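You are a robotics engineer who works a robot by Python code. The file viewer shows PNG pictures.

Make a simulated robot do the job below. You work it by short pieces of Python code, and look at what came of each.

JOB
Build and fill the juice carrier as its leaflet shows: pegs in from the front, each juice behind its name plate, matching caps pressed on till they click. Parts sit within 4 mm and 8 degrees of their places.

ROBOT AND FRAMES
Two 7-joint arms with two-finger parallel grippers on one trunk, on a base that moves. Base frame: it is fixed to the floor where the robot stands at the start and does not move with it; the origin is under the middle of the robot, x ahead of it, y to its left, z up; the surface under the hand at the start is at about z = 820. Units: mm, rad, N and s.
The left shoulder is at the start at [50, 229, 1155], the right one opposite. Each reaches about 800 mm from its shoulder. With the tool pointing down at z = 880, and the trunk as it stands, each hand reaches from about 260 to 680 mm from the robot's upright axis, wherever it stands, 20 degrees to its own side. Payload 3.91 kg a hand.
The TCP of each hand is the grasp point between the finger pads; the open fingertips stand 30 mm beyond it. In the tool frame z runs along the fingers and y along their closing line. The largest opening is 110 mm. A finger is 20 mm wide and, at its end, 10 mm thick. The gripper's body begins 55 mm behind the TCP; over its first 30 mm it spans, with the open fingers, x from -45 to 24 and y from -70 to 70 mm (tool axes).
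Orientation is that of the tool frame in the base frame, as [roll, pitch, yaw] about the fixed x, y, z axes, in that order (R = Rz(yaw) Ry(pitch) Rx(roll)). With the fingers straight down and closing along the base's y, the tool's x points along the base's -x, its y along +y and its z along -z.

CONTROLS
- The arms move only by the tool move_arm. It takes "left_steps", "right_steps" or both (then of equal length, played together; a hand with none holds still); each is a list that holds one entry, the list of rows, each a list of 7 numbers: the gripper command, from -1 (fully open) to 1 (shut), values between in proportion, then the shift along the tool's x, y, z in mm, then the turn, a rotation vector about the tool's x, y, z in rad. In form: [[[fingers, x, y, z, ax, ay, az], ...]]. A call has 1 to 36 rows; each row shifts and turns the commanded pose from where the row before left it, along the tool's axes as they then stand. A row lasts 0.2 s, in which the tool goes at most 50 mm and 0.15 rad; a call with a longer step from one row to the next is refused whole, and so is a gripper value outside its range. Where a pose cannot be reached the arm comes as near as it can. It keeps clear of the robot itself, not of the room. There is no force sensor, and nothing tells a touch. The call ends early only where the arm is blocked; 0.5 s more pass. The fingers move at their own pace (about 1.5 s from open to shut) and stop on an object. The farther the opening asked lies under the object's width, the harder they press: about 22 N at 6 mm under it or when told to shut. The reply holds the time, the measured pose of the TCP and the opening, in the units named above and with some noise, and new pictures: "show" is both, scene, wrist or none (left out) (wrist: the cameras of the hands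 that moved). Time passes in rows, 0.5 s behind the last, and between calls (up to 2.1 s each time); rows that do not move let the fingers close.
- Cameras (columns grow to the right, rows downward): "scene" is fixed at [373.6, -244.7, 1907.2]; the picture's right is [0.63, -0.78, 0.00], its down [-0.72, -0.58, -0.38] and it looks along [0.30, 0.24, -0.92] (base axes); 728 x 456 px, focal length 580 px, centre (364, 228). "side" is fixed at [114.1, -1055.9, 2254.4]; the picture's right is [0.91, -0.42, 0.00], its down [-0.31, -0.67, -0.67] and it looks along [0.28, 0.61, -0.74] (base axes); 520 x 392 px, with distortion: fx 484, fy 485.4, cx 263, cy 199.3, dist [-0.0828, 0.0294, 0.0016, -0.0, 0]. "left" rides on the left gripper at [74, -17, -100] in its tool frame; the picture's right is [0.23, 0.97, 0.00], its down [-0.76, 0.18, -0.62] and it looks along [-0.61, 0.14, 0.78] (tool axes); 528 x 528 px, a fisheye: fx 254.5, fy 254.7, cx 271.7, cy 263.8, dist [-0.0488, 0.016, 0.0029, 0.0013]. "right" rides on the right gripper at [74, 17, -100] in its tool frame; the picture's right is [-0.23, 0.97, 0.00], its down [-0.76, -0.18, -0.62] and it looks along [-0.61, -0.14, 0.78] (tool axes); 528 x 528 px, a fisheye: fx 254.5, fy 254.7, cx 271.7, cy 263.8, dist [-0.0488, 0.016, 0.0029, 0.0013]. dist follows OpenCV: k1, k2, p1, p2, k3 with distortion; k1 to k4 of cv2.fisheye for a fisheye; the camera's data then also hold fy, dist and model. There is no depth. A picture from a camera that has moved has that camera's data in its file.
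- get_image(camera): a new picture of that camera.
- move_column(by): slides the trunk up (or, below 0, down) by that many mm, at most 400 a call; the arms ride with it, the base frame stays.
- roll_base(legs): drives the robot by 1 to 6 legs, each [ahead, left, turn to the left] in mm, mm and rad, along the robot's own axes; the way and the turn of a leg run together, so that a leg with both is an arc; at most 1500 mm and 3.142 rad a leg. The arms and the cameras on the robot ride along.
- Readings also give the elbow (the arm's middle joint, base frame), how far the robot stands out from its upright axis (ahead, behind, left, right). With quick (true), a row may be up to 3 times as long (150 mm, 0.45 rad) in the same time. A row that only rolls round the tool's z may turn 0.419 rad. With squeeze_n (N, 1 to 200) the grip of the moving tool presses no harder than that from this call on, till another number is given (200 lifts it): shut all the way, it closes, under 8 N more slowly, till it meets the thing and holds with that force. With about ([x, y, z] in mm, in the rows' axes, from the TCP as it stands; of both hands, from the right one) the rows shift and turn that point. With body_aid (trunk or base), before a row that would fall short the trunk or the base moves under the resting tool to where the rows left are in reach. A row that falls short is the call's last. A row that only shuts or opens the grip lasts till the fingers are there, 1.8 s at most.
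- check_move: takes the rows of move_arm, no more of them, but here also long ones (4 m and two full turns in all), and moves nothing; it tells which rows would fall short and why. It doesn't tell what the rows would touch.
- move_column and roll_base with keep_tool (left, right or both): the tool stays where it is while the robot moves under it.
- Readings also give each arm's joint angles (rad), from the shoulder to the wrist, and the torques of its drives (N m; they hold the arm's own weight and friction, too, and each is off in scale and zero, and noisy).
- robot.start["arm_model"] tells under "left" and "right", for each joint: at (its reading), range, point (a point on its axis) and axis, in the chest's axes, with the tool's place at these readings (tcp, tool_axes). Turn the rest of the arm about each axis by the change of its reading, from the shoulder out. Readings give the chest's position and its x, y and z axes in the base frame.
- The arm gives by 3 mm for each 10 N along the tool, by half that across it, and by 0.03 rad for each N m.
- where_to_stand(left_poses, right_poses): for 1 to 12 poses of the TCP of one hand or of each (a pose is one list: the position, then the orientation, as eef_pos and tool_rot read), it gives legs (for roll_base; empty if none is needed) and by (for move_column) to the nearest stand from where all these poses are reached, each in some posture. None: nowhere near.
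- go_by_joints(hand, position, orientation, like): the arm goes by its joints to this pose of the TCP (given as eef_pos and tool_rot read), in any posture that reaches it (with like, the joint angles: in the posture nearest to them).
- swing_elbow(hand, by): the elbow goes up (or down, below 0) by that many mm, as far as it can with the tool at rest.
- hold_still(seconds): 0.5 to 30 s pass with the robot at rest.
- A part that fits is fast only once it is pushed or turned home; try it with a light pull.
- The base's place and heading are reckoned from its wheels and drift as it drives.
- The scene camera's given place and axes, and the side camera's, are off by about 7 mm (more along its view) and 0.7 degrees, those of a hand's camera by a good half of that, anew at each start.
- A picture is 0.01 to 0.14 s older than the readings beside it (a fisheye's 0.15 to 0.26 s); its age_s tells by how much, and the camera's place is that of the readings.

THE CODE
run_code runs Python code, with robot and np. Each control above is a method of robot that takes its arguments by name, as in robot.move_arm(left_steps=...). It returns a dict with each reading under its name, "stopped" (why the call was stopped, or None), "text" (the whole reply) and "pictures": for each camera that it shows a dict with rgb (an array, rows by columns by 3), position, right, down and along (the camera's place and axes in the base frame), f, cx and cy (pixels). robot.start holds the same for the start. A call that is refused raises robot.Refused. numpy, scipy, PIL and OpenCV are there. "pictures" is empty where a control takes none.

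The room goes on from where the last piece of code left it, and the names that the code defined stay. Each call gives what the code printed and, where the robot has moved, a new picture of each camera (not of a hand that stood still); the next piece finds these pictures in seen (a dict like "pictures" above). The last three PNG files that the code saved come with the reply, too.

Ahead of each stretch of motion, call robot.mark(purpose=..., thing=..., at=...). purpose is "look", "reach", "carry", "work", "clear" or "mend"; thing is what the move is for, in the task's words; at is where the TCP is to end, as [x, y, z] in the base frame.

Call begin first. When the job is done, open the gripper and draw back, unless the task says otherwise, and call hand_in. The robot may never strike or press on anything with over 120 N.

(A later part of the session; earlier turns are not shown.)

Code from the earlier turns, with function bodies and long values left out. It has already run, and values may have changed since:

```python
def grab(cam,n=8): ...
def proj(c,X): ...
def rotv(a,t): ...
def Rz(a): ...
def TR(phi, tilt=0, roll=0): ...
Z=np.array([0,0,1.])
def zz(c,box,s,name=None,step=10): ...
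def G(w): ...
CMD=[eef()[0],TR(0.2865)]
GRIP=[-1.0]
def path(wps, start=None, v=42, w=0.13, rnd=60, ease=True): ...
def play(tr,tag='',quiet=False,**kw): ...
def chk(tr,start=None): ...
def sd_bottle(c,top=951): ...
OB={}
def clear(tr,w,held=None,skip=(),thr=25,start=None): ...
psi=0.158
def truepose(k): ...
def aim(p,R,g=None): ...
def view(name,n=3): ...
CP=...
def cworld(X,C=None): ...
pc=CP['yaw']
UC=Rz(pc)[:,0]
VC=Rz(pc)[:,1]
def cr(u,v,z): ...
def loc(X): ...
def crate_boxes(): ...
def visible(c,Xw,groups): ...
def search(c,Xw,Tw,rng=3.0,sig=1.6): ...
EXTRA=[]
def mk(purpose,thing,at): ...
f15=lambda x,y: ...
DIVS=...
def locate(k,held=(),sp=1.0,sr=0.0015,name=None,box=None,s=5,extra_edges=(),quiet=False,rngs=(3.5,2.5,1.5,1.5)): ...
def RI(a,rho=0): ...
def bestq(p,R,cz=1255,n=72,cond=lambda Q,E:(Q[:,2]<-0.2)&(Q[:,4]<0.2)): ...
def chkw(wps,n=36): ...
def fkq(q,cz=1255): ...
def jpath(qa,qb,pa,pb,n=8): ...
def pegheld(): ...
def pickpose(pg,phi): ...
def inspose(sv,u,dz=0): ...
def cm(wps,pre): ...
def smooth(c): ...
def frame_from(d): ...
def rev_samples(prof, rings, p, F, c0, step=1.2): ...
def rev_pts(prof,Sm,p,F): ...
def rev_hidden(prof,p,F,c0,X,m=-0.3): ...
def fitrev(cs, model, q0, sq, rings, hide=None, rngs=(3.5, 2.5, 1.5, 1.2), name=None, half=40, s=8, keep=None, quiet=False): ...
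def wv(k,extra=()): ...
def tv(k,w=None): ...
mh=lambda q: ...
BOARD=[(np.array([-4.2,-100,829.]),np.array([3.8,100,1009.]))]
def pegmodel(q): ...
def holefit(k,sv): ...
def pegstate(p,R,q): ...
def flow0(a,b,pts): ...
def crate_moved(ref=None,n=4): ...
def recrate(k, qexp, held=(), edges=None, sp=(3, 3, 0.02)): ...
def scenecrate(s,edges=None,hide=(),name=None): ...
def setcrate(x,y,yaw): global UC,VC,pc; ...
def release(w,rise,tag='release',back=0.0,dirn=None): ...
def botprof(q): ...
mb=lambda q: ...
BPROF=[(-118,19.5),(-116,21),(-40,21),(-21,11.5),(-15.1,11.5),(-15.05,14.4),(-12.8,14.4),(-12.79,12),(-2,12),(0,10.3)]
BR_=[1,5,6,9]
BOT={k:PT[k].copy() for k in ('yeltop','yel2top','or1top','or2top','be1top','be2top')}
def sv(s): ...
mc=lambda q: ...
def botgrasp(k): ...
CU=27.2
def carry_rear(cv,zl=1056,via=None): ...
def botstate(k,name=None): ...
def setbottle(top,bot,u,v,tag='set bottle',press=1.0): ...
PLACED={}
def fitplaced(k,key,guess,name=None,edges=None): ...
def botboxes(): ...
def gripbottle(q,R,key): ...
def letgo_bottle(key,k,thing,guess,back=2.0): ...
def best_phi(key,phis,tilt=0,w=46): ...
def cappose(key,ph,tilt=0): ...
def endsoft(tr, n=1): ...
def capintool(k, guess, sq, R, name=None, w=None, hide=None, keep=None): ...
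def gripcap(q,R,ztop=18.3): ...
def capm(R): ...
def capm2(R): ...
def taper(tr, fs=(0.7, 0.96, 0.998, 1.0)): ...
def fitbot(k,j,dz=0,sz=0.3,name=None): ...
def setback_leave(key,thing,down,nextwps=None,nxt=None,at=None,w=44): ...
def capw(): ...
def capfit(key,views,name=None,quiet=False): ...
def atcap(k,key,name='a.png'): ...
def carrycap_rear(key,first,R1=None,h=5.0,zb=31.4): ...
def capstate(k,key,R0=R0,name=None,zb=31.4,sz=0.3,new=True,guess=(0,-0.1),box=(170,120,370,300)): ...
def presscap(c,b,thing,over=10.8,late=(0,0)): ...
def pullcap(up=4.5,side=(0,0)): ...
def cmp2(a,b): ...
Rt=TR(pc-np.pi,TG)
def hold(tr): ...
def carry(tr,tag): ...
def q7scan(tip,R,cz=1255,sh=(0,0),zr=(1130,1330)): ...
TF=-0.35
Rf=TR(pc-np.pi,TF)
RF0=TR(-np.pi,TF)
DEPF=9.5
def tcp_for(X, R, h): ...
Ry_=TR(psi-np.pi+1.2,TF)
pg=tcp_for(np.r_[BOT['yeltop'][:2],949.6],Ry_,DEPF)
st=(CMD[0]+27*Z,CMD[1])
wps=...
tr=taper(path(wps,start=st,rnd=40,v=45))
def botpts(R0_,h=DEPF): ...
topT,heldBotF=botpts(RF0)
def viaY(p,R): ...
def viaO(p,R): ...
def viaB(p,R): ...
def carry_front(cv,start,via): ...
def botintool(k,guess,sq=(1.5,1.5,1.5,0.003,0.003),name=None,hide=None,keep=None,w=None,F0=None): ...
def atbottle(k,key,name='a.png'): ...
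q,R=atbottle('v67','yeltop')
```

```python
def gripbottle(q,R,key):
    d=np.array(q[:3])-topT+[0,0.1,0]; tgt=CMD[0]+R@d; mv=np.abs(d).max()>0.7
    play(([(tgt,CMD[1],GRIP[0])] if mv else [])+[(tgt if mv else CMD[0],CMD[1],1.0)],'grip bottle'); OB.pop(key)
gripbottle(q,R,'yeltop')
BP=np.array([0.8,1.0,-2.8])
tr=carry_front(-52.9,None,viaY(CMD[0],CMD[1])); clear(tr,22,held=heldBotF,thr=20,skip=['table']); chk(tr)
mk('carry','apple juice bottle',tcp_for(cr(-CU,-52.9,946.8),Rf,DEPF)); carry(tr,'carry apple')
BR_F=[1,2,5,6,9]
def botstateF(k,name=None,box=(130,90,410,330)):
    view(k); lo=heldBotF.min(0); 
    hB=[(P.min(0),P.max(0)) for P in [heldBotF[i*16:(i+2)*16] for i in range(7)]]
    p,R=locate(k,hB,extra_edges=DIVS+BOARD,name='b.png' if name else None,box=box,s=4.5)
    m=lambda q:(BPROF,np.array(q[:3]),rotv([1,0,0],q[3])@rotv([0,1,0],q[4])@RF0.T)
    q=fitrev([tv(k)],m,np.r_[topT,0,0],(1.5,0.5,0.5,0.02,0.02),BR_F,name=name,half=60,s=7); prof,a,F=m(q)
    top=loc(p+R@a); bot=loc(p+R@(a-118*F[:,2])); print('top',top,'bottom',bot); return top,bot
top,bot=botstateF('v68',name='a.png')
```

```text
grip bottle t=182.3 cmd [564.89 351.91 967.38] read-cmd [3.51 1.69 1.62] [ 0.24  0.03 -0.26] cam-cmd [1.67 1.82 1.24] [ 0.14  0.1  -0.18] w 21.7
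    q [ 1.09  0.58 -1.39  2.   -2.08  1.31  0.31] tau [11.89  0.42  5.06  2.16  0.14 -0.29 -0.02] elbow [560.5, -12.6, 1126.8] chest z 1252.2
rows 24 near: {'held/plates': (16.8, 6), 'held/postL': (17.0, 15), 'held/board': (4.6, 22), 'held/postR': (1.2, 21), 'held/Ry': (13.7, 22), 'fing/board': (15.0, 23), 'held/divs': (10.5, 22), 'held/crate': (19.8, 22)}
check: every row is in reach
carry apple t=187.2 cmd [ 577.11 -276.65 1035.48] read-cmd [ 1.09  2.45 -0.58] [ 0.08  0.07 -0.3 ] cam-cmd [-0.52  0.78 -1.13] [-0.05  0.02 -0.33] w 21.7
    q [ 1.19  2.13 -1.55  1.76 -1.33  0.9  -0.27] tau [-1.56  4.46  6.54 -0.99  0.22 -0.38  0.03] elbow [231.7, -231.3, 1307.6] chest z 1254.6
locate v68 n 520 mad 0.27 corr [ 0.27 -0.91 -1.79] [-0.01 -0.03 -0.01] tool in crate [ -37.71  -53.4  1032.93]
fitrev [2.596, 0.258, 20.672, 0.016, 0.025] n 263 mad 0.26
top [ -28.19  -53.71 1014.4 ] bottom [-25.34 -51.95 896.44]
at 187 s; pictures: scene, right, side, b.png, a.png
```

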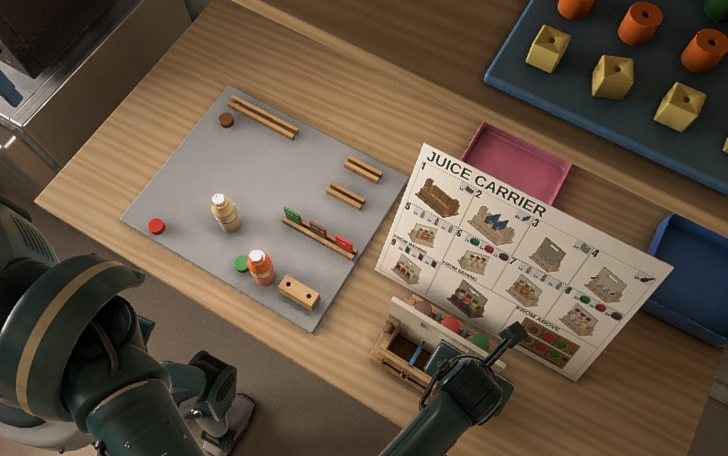

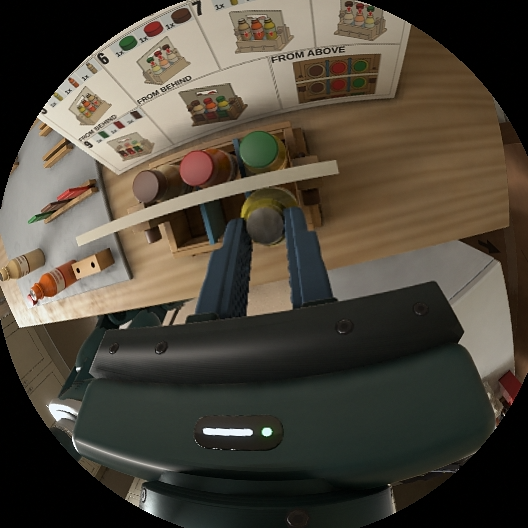

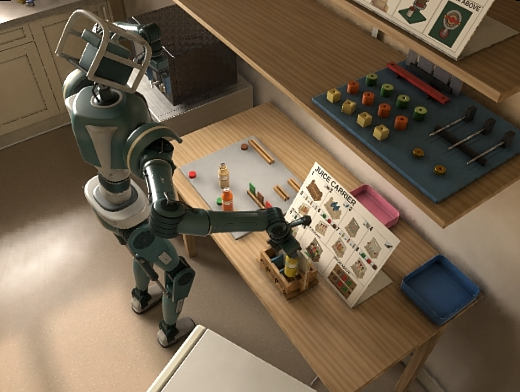

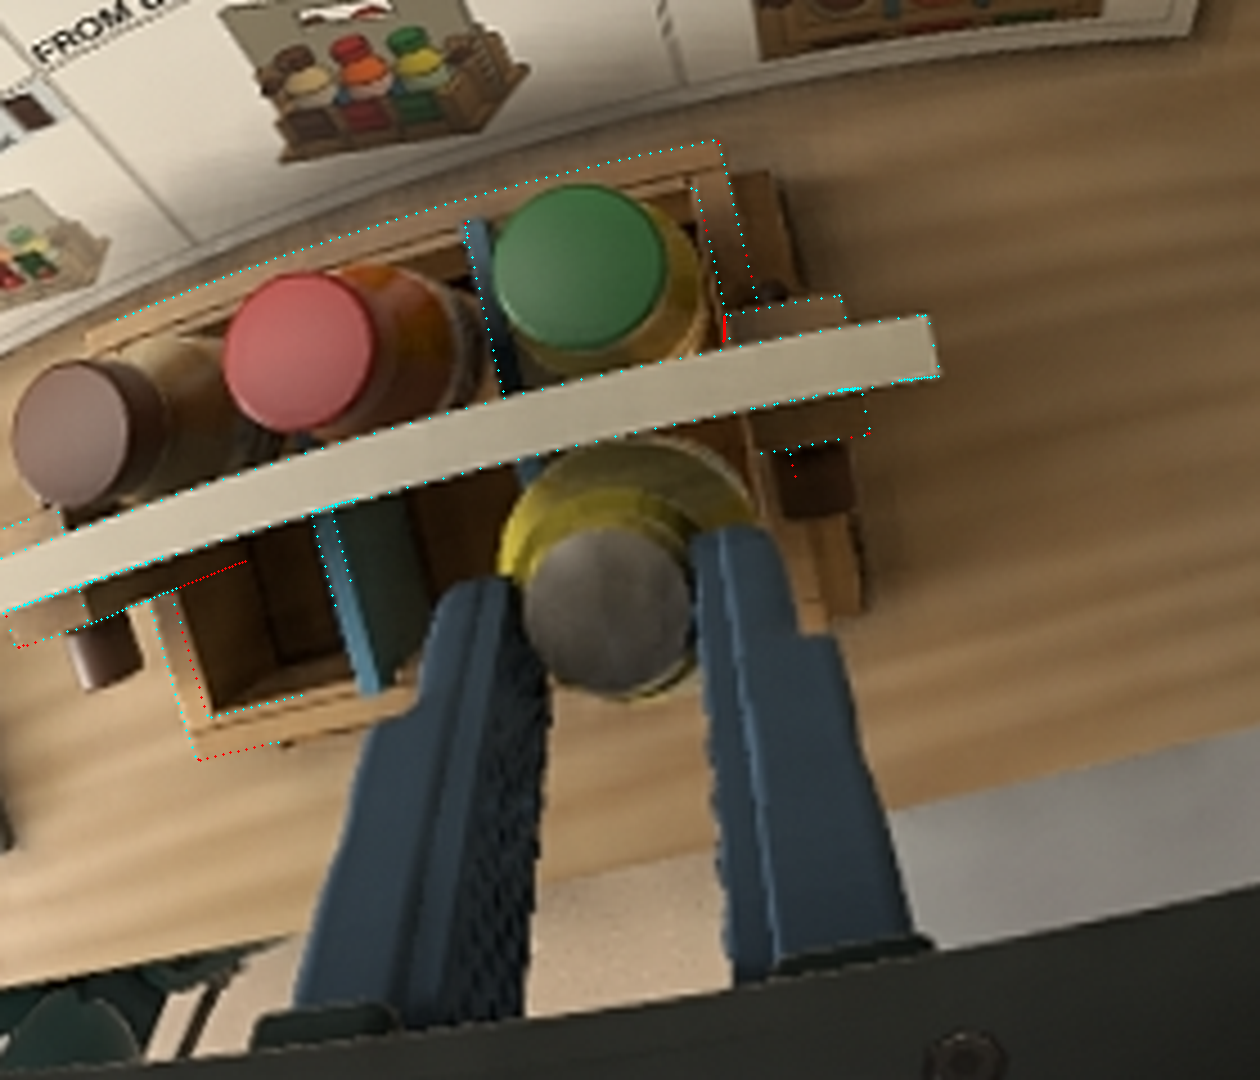

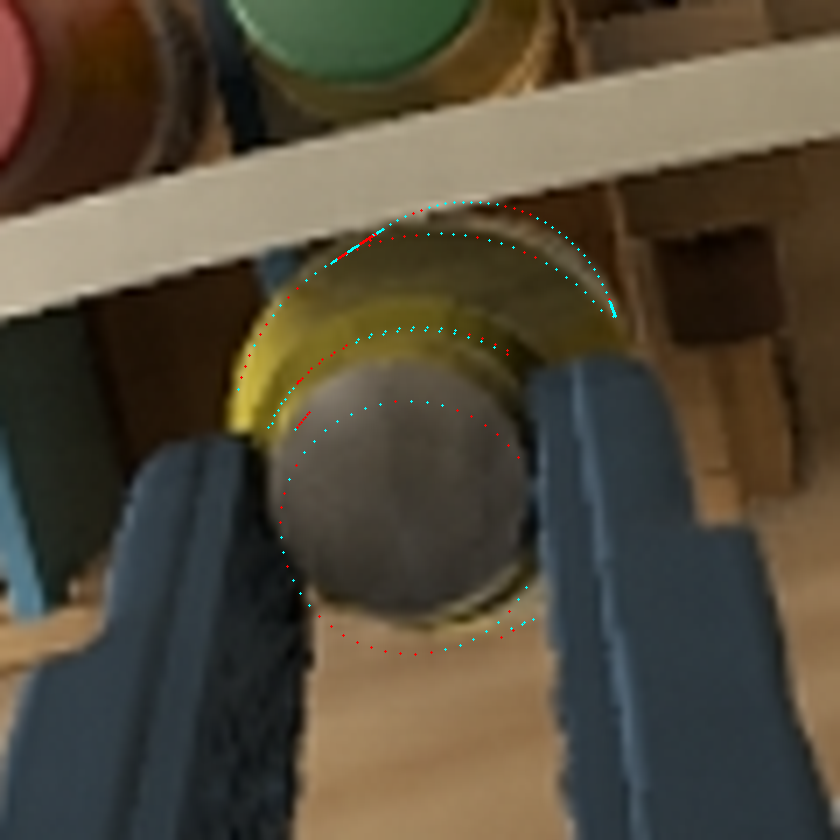

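```python
def botstateF(k,name=None,box=(130,90,410,330),new=True,xs=(2,4,6)):
    if new: view(k)
    hB=[(P.min(0),P.max(0)) for P in [heldBotF[i*16:(i+2)*16] for i in range(7)]]
    p,R=locate(k,hB,extra_edges=DIVS+BOARD,name='b.png' if name and new else None,box=box,s=4.5)
    m=lambda q:(BPROF,np.array(q[:3]),rotv([1,0,0],q[3])@rotv([0,1,0],q[4])@RF0.T)
    c,g=tv(k); best=None
    for x in xs:
        q=fitrev([(c,g)],m,np.r_[x,0,topT[2],0,0],(1.5,0.5,0.7,0.005,0.01),[9],quiet=True); prof,a,F=m(q)
        Sm=rev_samples(prof,[9],a,F,c['position']); X,T=rev_pts(prof,Sm,a,F); uv,n,w=search(c,X,T,1.0,0.7); sc=w.mean()
        if best is None or sc>best[0]: best=(sc,q)
    q=fitrev([(c,g)],m,np.r_[best[1][:3],0,0],(1.5,0.5,0.7,0.01,0.02),BR_F,name=name,half=60,s=7,keep=lambda X:loc(X@R.T+p)[:,2]>top_z(p,R,best[1])-60); prof,a,F=m(q)
    top=loc(p+R@a); bot=loc(p+R@(a-118*F[:,2])); print('top',top,'bottom',bot); return top,bot
def top_z(p,R,q): return (p+R@q[:3])[2]
top,bot=botstateF('v68',name='a.png',new=False)
zz(grab('side',4)[0],(255,205,335,305),10,'b.png')
```

```text
locate v68 n 520 mad 0.27 corr [ 0.27 -0.91 -1.79] [-0.01 -0.03 -0.01] tool in crate [ -37.71  -53.4  1032.93]
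Traceback (most recent call last):
  File "code133", line 11, in botstateF
    q=fitrev([(c,g)],m,np.r_[best[1][:3],0,0],(1.5,0.5,0.7,0.01,0.02),BR_F,name=name,half=60,s=7,keep=lambda X:loc(X@R.T+p)[:,2]>top_z(p,R,best[1])-60); prof,a,F=m(q)
  File "code64", line 38, in fitrev
    if keep: ok&=keep(X)
                 ~~~~^^^
  File "code133", line 11, in <lambda>
    q=fitrev([(c,g)],m,np.r_[best[1][:3],0,0],(1.5,0.5,0.7,0.01,0.02),BR_F,name=name,half=60,s=7,keep=lambda X:loc(X@R.T+p)[:,2]>top_z(p,R,best[1])-60); prof,a,F=m(q)
                                                                                                               ~~~^^^^^^^^^
  File "code32", line 7, in loc
    def loc(X): return Rz(-CP['yaw'])@(np.asarray(X)-[CP['x'],CP['y'],0])
                       ~~~~~~~~~~~~~~^^~~~~~~~~~~~~~~~~~~~~~~~~~~~~~~~~~~
ValueError: matmul: Input operand 1 has a mismatch in its core dimension 0, with gufunc signature (n?,k),(k,m?)->(n?,m?) (size 575 is different from 3)
at 187 s; pictures: none, as the robot has not moved
```

```python
def botstateF(k,name=None,box=(130,90,410,330),new=True,xs=(1,3,5,7)):
    if new: view(k)
    hB=[(P.min(0),P.max(0)) for P in [heldBotF[i*16:(i+2)*16] for i in range(7)]]
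    p,R=locate(k,hB,extra_edges=DIVS+BOARD,name='b.png' if name and new else None,box=box,s=4.5)
    m=lambda q:(BPROF,np.array(q[:3]),rotv([1,0,0],q[3])@rotv([0,1,0],q[4])@RF0.T)
    c,g=tv(k); best=None
    for x in xs:
        q=fitrev([(c,g)],m,np.r_[x,0,topT[2],0,0],(1.5,0.5,0.7,0.005,0.01),[9],quiet=True); prof,a,F=m(q)
        Sm=rev_samples(prof,[9],a,F,c['position']); X,T=rev_pts(prof,Sm,a,F); uv,n,w=search(c,X,T,1.0,0.7); sc=w.mean()
        if best is None or sc>best[0]: best=(sc,q)
    zt=(p+R@best[1][:3])[2]
    fr=(R.T@(np.array([CP['x'],CP['y'],0])-p),R.T@Rz(CP['yaw']))
    q=fitrev([(c,g+[(fr,BOARD,1.0)])],m,np.r_[best[1][:3],0,0],(1.5,0.5,0.7,0.01,0.02),BR_F,name=name,half=60,s=7,keep=lambda X:(X@R.T+p)[:,2]>zt-60); prof,a,F=m(q)
    top=loc(p+R@a); bot=loc(p+R@(a-118*F[:,2])); print('top',top,'bottom',bot); return top,bot
top,bot=botstateF('v68',name='a.png',new=False)
zz(grab('side',4)[0],(255,205,335,305),10,'b.png')
m=lambda q:(BPROF,np.array(q[:3]),rotv([1,0,0],q[3])@rotv([0,1,0],q[4])@RF0.T)
q=fitrev([tv('v67')],m,[-0.24,-0.5,21.08,0.006,0.002],(0.01,0.01,0.01,1e-4,1e-4),BR_F,name='c.png',half=60,s=7)
```

```text
locate v68 n 520 mad 0.27 corr [ 0.27 -0.91 -1.79] [-0.01 -0.03 -0.01] tool in crate [ -37.71  -53.4  1032.93]
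fitrev [6.496, 0.187, 20.515, -0.009, -0.012] n 153 mad 0.20
top [ -24.58  -53.66 1015.88] bottom [-26.02 -54.59 897.89]
fitrev [-0.241, -0.502, 21.079, 0.006, 0.002] n 409 mad 0.19
at 187 s; pictures: a.png, b.png, c.png
```

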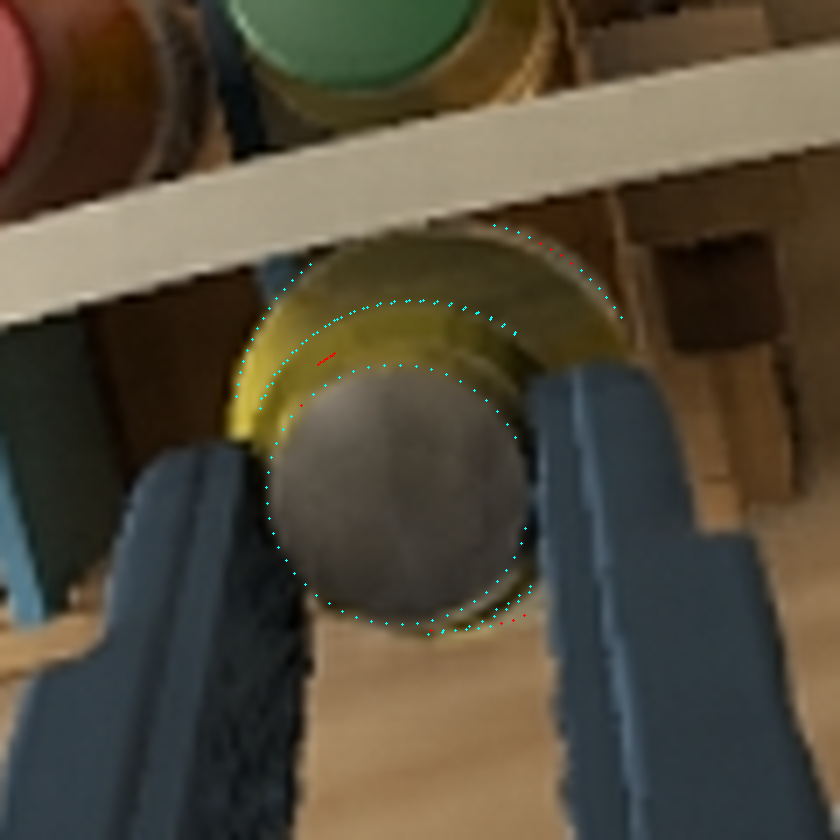

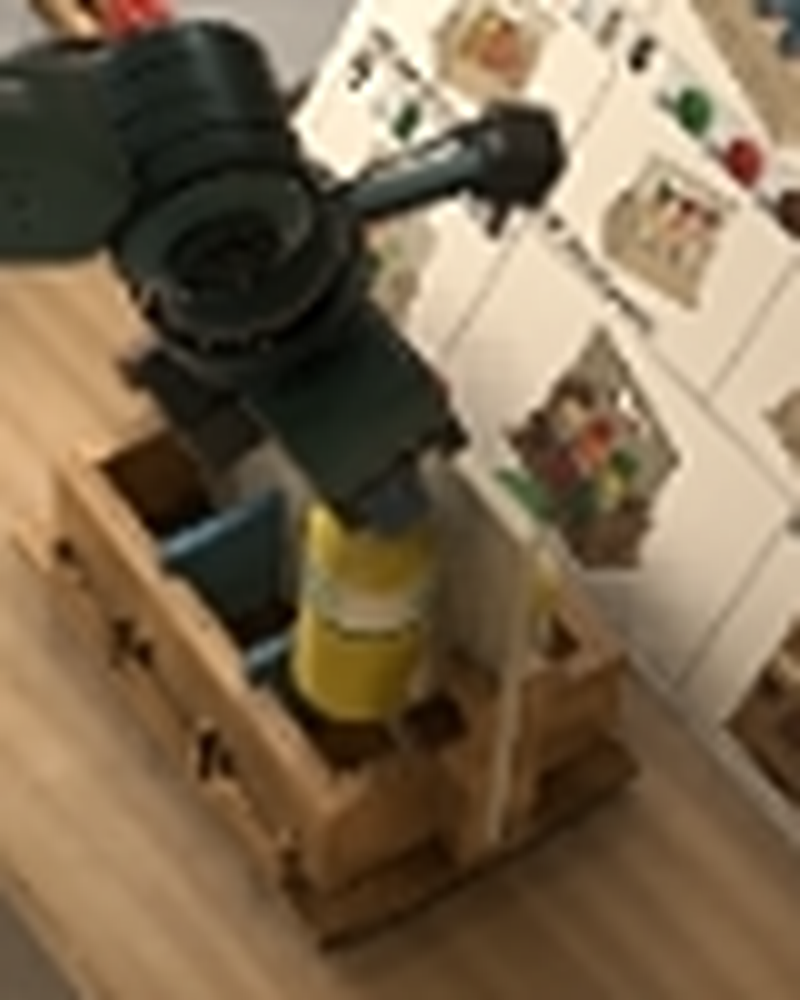

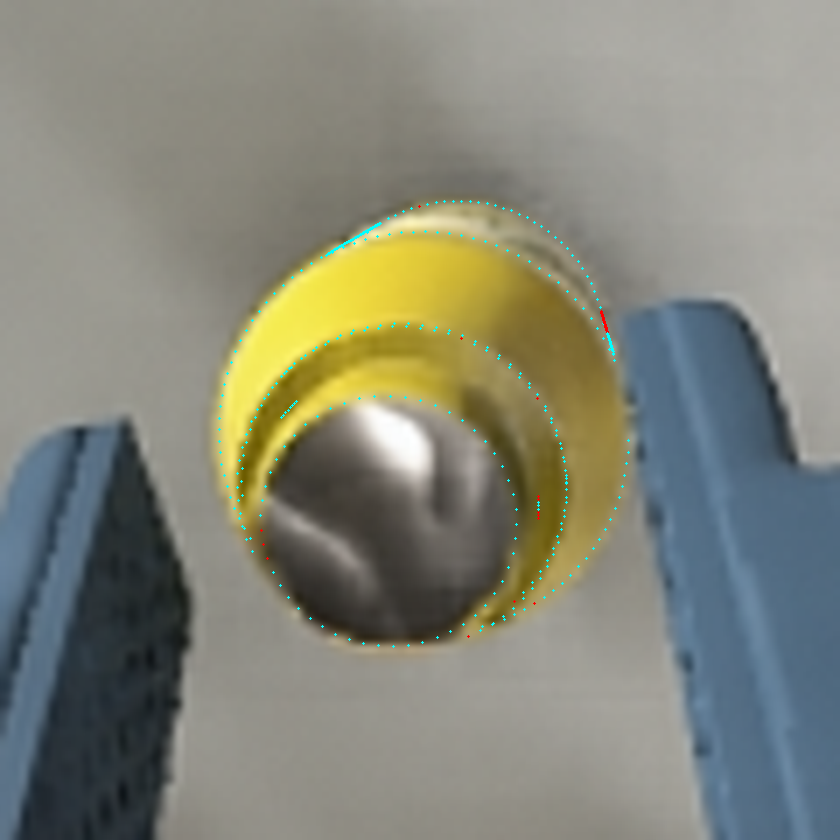

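```python
bot=np.array([-25.4,-53.7,897.9])
def setbottle(top,bot,u,v,tag='set bottle',press=1.0):
    mid=0.7*bot+0.3*top; d=(u-mid[0])*UC+(v-mid[1])*VC; dz=bot[2]-CP['zb']+press; print('shift',u-mid[0],v-mid[1],'down',dz)
    p1=CMD[0]+d; zs=[2,9,20]+list(np.linspace(20,dz-5,4)[1:])+[dz-1,dz,dz]
    return carry([(p1-z*Z,CMD[1],1.0) for z in zs],tag)
setbottle(top,bot,-27.3,-52.9,press=0.7)
top,bot=botstateF('v69',name='a.png')
```

```text
shift -2.146101107925052 0.7870548845830356 down 69.9281108014663
set bottle t=189.1 cmd [ 574.88 -276.13  965.55] read-cmd [-0.28  2.23  3.65] [ 0.02 -0.46 -0.34] cam-cmd [0.52 2.82 2.26] [ 0.14 -0.43 -0.28] w 21.7
    q [ 1.21  2.05 -1.77  1.71 -1.34  0.69 -0.29] tau [-2.64  2.78  3.83 -0.62  0.06 -0.04  0.03] elbow [251.3, -236.8, 1294.8] chest z 1255.7
locate v69 n 699 mad 0.26 corr [ 0.32 -0.83 -2.34] [0.02 0.14 0.03] tool in crate [-40.17 -51.28 966.31]
fitrev [5.673, 0.087, 21.584, -0.001, -0.009] n 176 mad 0.23
top [-27.35 -51.41 948.04] bottom [-27.77 -51.32 830.04]
at 189 s; pictures: scene, right, side, b.png, a.png
```

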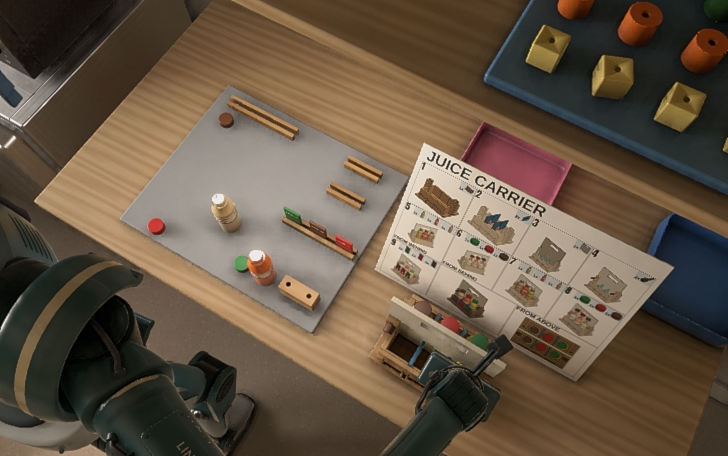

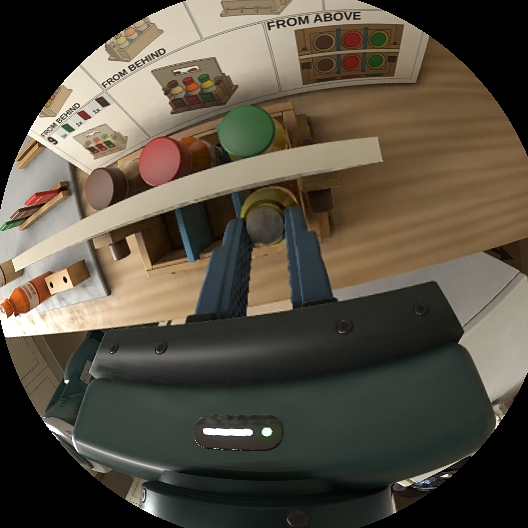

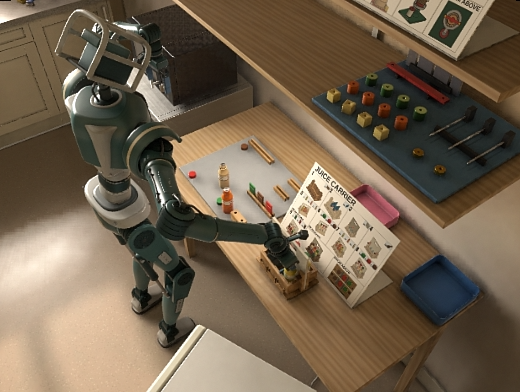

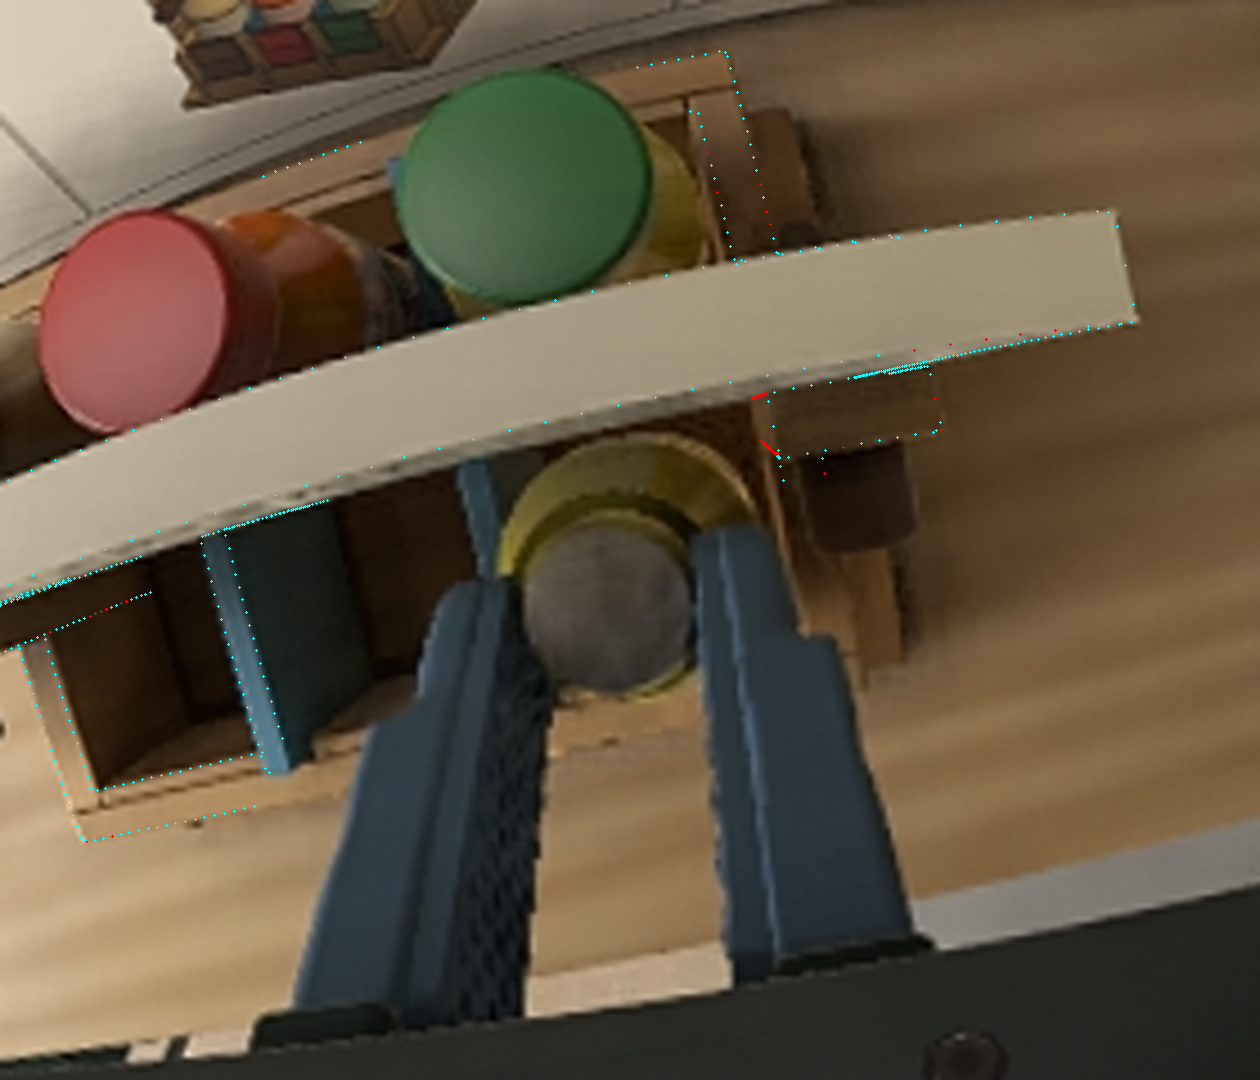

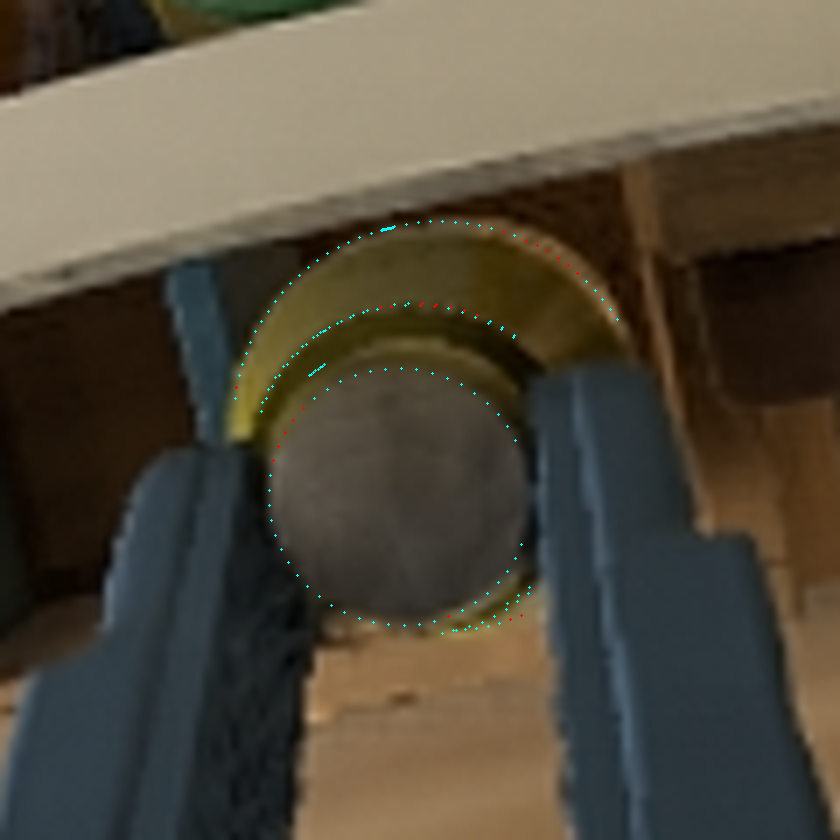

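```python
def fitplacedF(k,key,name=None,zs=0.3):
    hide=[(BPROF,cworld(x),np.eye(3)) for j,x in PLACED.items() if j!=key]
    fr=(np.array([CP['x'],CP['y'],0]),Rz(CP['yaw']))
    return fitrev([wv(k,[(fr,crate_boxes()+DIVS+BOARD,0.5)])],lambda q:(BPROF,cworld(q),np.eye(3)),np.r_[PLACED[key][:2],946.8],[2,2,zs],[2,5,6,9],hide=hide,name=name,half=60,s=7)
def letgoF(key,k,thing,guess,back=2.5):
    mk('clear',thing,CMD[0]+32*Z); p=CMD[0]+back*Z
    play([(p,CMD[1],1.0),(p,CMD[1],G(38))]+[(p+z*Z-0.1*z*UC,CMD[1],G(38)) for z in (9,23,29,30,30)],'let go',quiet=True)
    PLACED[key]=np.r_[guess[:2],946.8]; EXTRA[:]=botboxes(); view(k); locate(k,extra_edges=DIVS+BOARD)
    for j in PLACED:
        if j[0]=='F': print(j,end=' '); PLACED[j]=fitplacedF(k,j,name='a.png' if j==key else None); OB[j]=sd_bottle(cworld(PLACED[j]),949)
letgoF('Fy','v70','apple juice bottle',0.5*(top+bot))
topT=np.array([4.6,0,21.7])
def tcpT(X,R,t=None): return np.array(X,float)-R@(topT if t is None else np.array(t,float))
def botpts(top):
    ax=RF0.T@Z; e1=np.cross(ax,[0,1,0]); e2=np.cross(ax,e1)
    return np.array([top+z*ax+r*(np.cos(a)*e1+np.sin(a)*e2) for z,r in [(-118,21),(-100,21),(-80,21),(-60,21),(-40,21),(-25,14),(-14,14.4),(0,11)] for a in np.linspace(0,2*np.pi,16,endpoint=False)])
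heldBotF=botpts(topT)
for j in ['or1top','be1top']:
    S=grab('scene',4)[0]; print(j,BOT[j],end=' '); fitrev([sv(S)],lambda q:(BPROF,np.array(q),np.eye(3)),np.r_[BOT[j][:2],949.5],[3,3,0.1],BR_)
BP=np.array([1.3,1.6,0.0]); Ro_=TR(psi-np.pi+1.4,TF); pg=tcpT(np.r_[BOT['or1top'][:2],949.6],Ro_)
wps=[(CMD[0]+cr(-8,40,12)-cr(0,0,0),Rf,G(38)),(tcpT(cr(-45,165,992),Rf),TR(pc-np.pi+0.25,TF),G(38)),aim(pg+[10,-14,48],Ro_),aim(pg,Ro_)]
tr=taper(path(wps,rnd=40,v=45)); clear(tr,38,thr=30); chk(tr)
```

```text
locate v70 n 658 mad 0.25 corr [ 0.59 -0.61 -2.49] [-0.    0.14  0.08] tool in crate [-42.75 -51.46 994.87]
Fy fitrev [-26.937, -52.04, 946.724] n 429 mad 0.22
or1top [521.62 120.77 949.28] fitrev [520.542, 121.3, 949.501] n 359 mad 0.15
be1top [558.01 248.99 949.99] fitrev [557.221, 249.064, 949.501] n 356 mad 0.12
rows 20 near: {'fing/board': (22.2, 0), 'fing/Fy': (21.7, 0), 'fing/or1top': (3.7, 18)}
check: every row is in reach
at 191 s; pictures: scene, right, side, a.png
```

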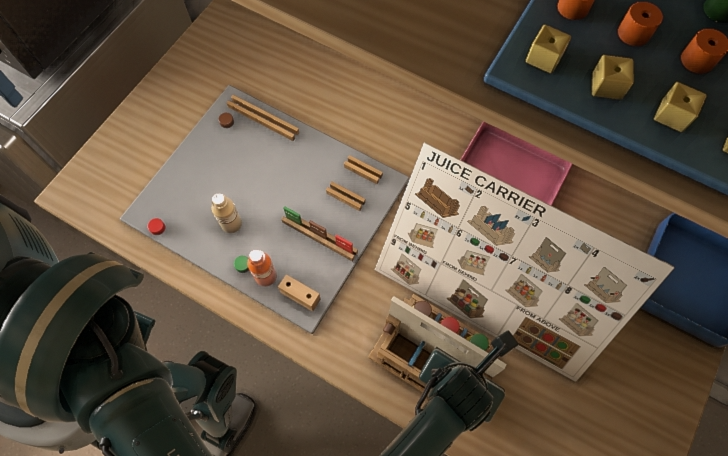

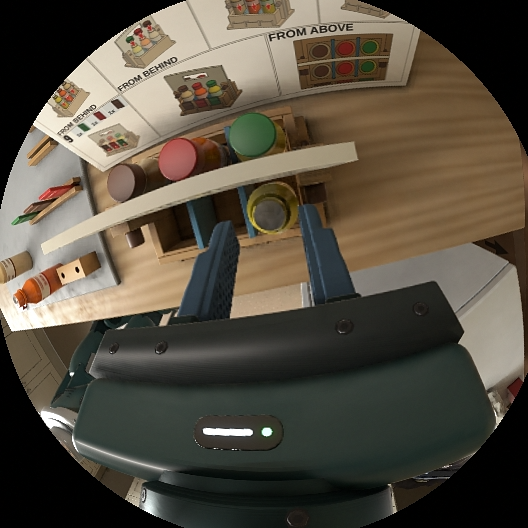

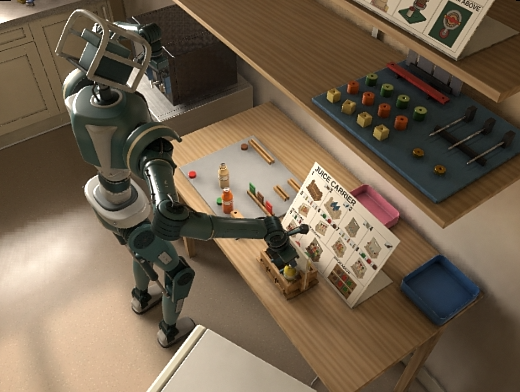

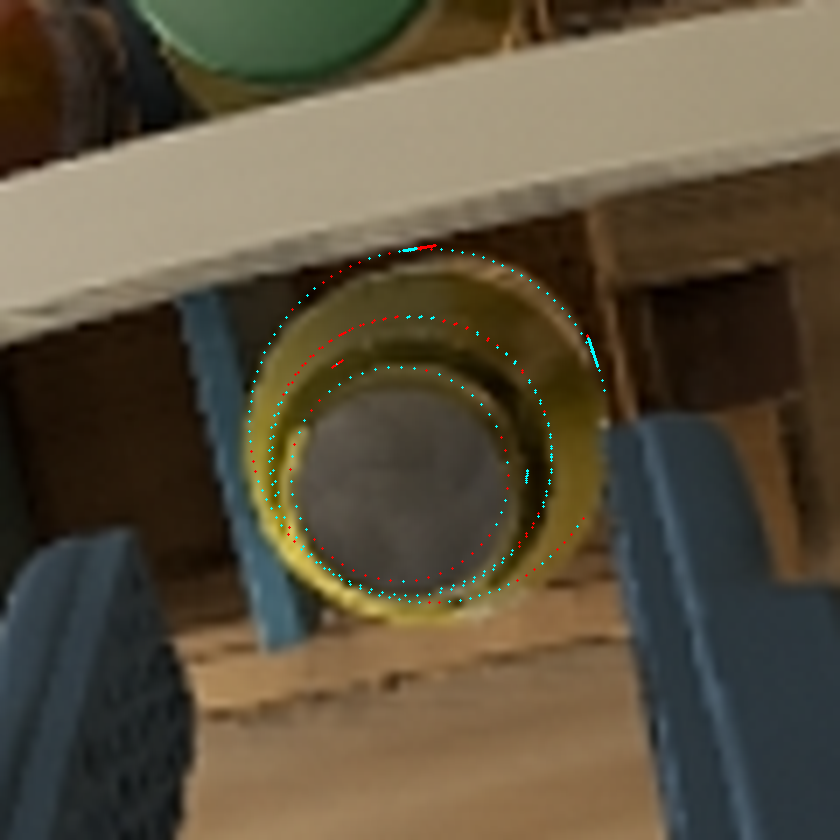

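```python
def edgescore(cs,model,q,rings,hide=None):
    prof,p,F=model(q); tot=0;n=0
    for c,groups in cs:
        Sm=rev_samples(prof,rings,p,F,c['position']); X,T=rev_pts(prof,Sm,p,F)
        ok=~rev_hidden(prof,p,F,c['position'],X)&visible(c,X,groups)
        for hp in (hide or []): ok&=~rev_hidden(*hp,c['position'],X,1.0)
        X=X[ok];T=T[ok]; uv=proj(c,X); t=proj(c,X+T)-uv; l=np.linalg.norm(t,axis=1); nn=np.c_[-t[:,1],t[:,0]]/np.maximum(l,1e-6)[:,None]
        from scipy.ndimage import map_coordinates as mcd
        f=lambda U:np.stack([mcd(c['sm'][...,i],[U[:,1],U[:,0]],order=1) for i in range(3)],1)
        g=np.linalg.norm(f(uv+0.6*nn)-f(uv-0.6*nn),axis=1); w=np.clip(l,0,1); tot+=(np.sqrt(g)*w).sum(); n+=w.sum()
    return tot/max(n,1)
def fitplacedF(k,key,name=None,zs=0.3,span=3.0,extra=()):
    hide=[(BPROF,cworld(x),np.eye(3)) for j,x in PLACED.items() if j!=key]
    fr=(np.array([CP['x'],CP['y'],0]),Rz(CP['yaw'])); cs=[wv(k,[(fr,crate_boxes()+DIVS+BOARD,0.5)]+list(extra))]; m=lambda q:(BPROF,cworld(q),np.eye(3))
    g=np.arange(-span,span+0.1,0.75); C=[np.r_[PLACED[key][0]+a,PLACED[key][1]+b,946.8] for a in g for b in g]
    q0=C[int(np.argmax([edgescore(cs,m,q,[2,6,9],hide) for q in C]))]
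    return fitrev(cs,m,q0,[2,2,zs],[2,6,9],hide=hide,name=name,half=60,s=7,rngs=(1.5,1.2,1.2))
PLACED['Fy']=fitplacedF('v70','Fy',name='a.png'); OB['Fy']=sd_bottle(cworld(PLACED['Fy']),949)
```

```text
fitrev [-29.079, -51.312, 947.09] n 370 mad 0.26
at 191 s; pictures: a.png
```

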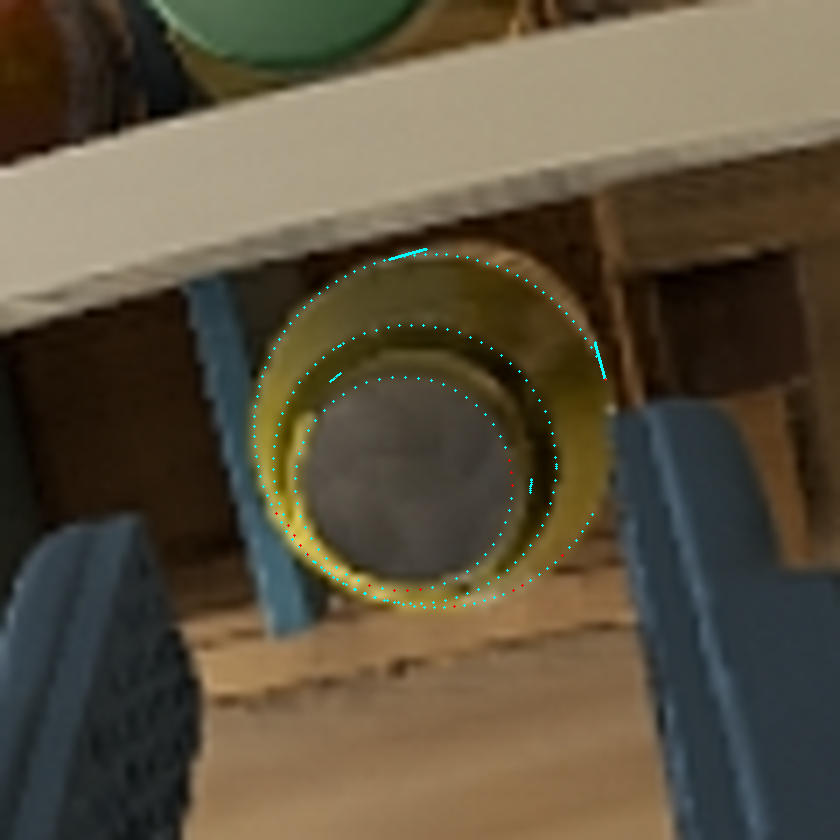

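```python
BOT['or1top'][:2]=[520.8,121.2]; BOT['be1top'][:2]=[557.2,249.0]
pg=tcpT(np.r_[BOT['or1top'][:2],949.6],Ro_)
wps=[(CMD[0]+cr(-8,40,12)-cr(0,0,0),Rf,G(38)),(tcpT(cr(-45,165,992),Rf),TR(pc-np.pi+0.25,TF),G(38)),aim(pg+[6,-9,48],Ro_),aim(pg,Ro_)]
mk('reach','carrot juice bottle',pg); play(taper(path(wps,rnd=40,v=45)),'to carrot bottle')
def atbottle(k,key,name='a.png'):
    view(k); p,R=truepose(k); e=R.T@(np.r_[BOT[key][:2],949.6]-p); cs=[tv(k)]
    m=lambda q:(BPROF,np.array(q[:3]),R.T); g=np.arange(-3,3.1,0.75); C=[e+R.T@[a,b,0] for a in g for b in g]
    q0=C[int(np.argmax([edgescore(cs,m,q,[2,6,9]) for q in C]))]
    q=fitrev(cs,m,q0,(2,2,0.7),[1,2,6,9],name=name,half=60,s=7,rngs=(1.5,1.2,1.2)); print('expected',e,'wanted',topT); return q,R
q,R=atbottle('v71','or1top')
```

```text
to carrot bottle t=195.0 cmd [519.35 107.84 968.41] read-cmd [0.85 0.96 0.69] [ 0.17  0.19 -0.04] cam-cmd [ 1.25  1.67 -0.32] [ 0.22  0.23 -0.09] w 37.9
    q [ 1.    1.52 -1.46  2.4  -1.79  0.96 -0.4 ] tau [ 4.93  3.66  4.25  2.13  0.23 -0.27  0.02] elbow [403.3, -217.1, 1237.4] chest z 1256.1
fitrev [3.823, -0.439, 21.736] n 302 mad 0.27
expected [ 4.33  0.   22.1 ] wanted [ 4.6  0.  21.7]
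at 195 s; pictures: scene, right, side, a.png
```

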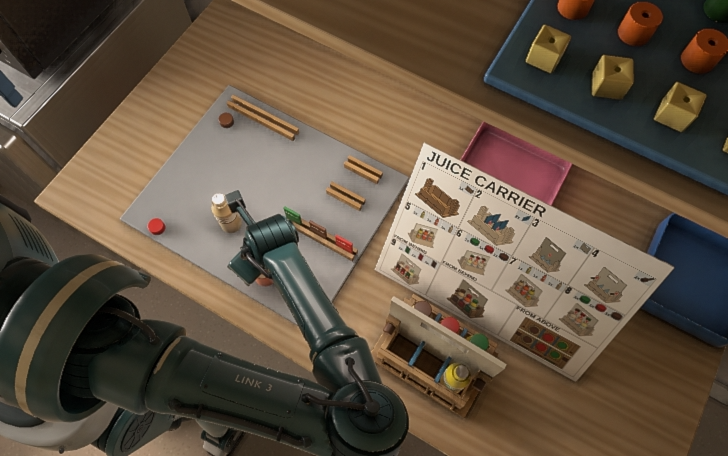

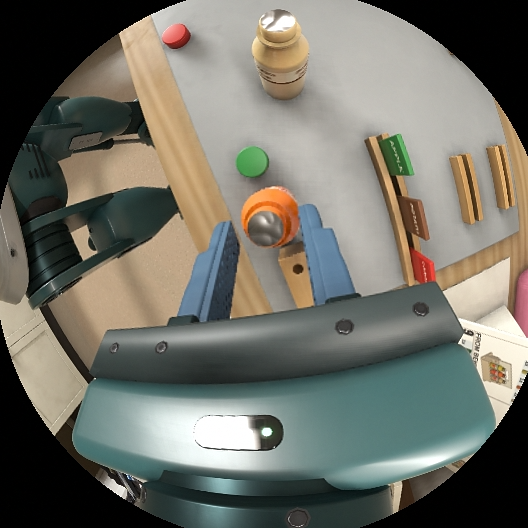

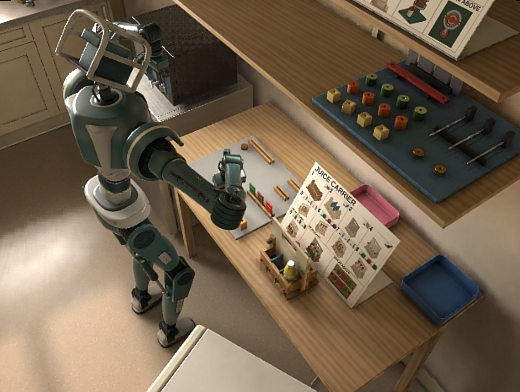

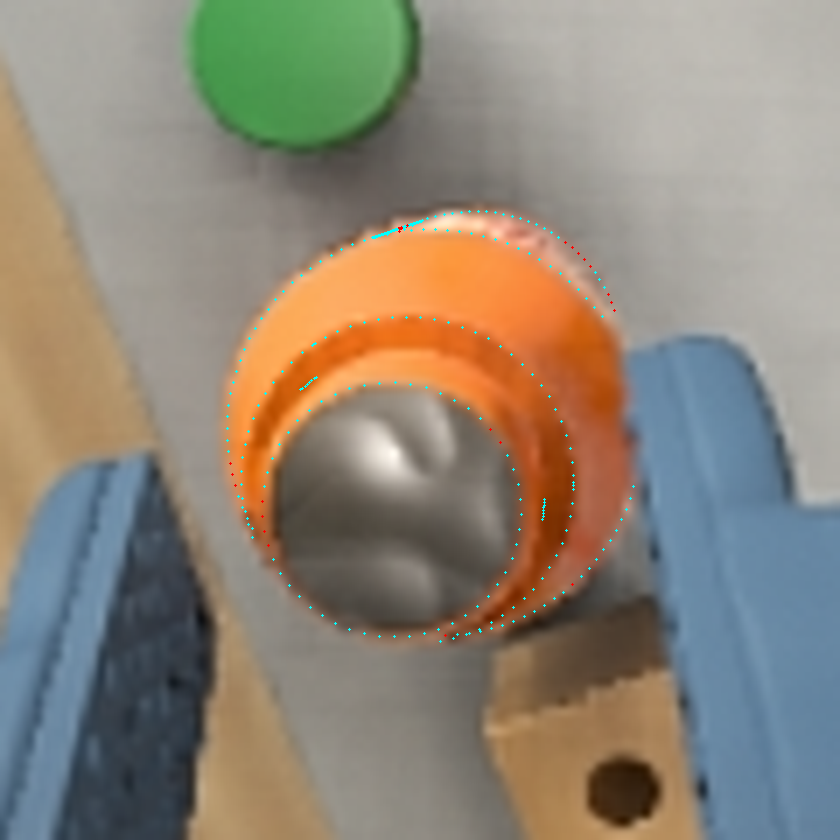

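```python
gripbottle(q,R,'or1top')
view('v72'); m=lambda q:(BPROF,np.array(q[:3]),rotv([1,0,0],q[3])@rotv([0,1,0],q[4])@RF0.T)
qq=fitrev([tv('v72')],m,np.r_[topT,0,0],(1.5,0.5,0.3,0.01,0.02),[2,6,9],name='c.png',half=60,s=7)
BP=np.array([0.9,0.8,-2.6])
def carry_front(cv,start,via):
    T=lambda u,v,z:(tcpT(cr(u,v,z),Rf),Rf)
    wps=via+[T(-54,150,1060),T(-44,min(cv+16,56),1060),aim(*T(-CU-5,cv,1034)),aim(*T(-CU-2,cv,1014))]
    return taper(path(wps,start=start,rnd=30,v=40))
tr=carry_front(-0.3,None,[(CMD[0]+[0,0,70],CMD[1]),(np.r_[545,40,1068],TR(psi-np.pi+0.85,TF))]); clear(tr,22,held=heldBotF,thr=20,skip=['table']); chk(tr)
```

```text
grip bottle t=195.9 cmd [519.   107.13 968.11] read-cmd [0.9  2.77 1.39] [ 0.17  0.03 -0.05] cam-cmd [ 1.23  0.67 -0.22] [ 0.17  0.13 -0.06] w 21.7
    q [ 0.99  1.52 -1.46  2.4  -1.8   0.96 -0.4 ] tau [ 4.61  4.53  4.03  1.92  0.32 -0.31 -0.03] elbow [399.4, -217.2, 1239.1] chest z 1256.1
fitrev [4.177, 0.222, 21.885, 0.011, 0.001] n 219 mad 0.10
rows 22 near: {'held/pegs': (18.4, 1), 'held/postL': (17.0, 14), 'held/board': (5.2, 21), 'held/Fy': (7.3, 21), 'held/Ro': (14.8, 20), 'held/divs': (9.6, 21), 'fing/board': (18.3, 21), 'held/crate': (19.6, 21)}
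check: every row is in reach
at 196 s; pictures: scene, right, side, c.png
```

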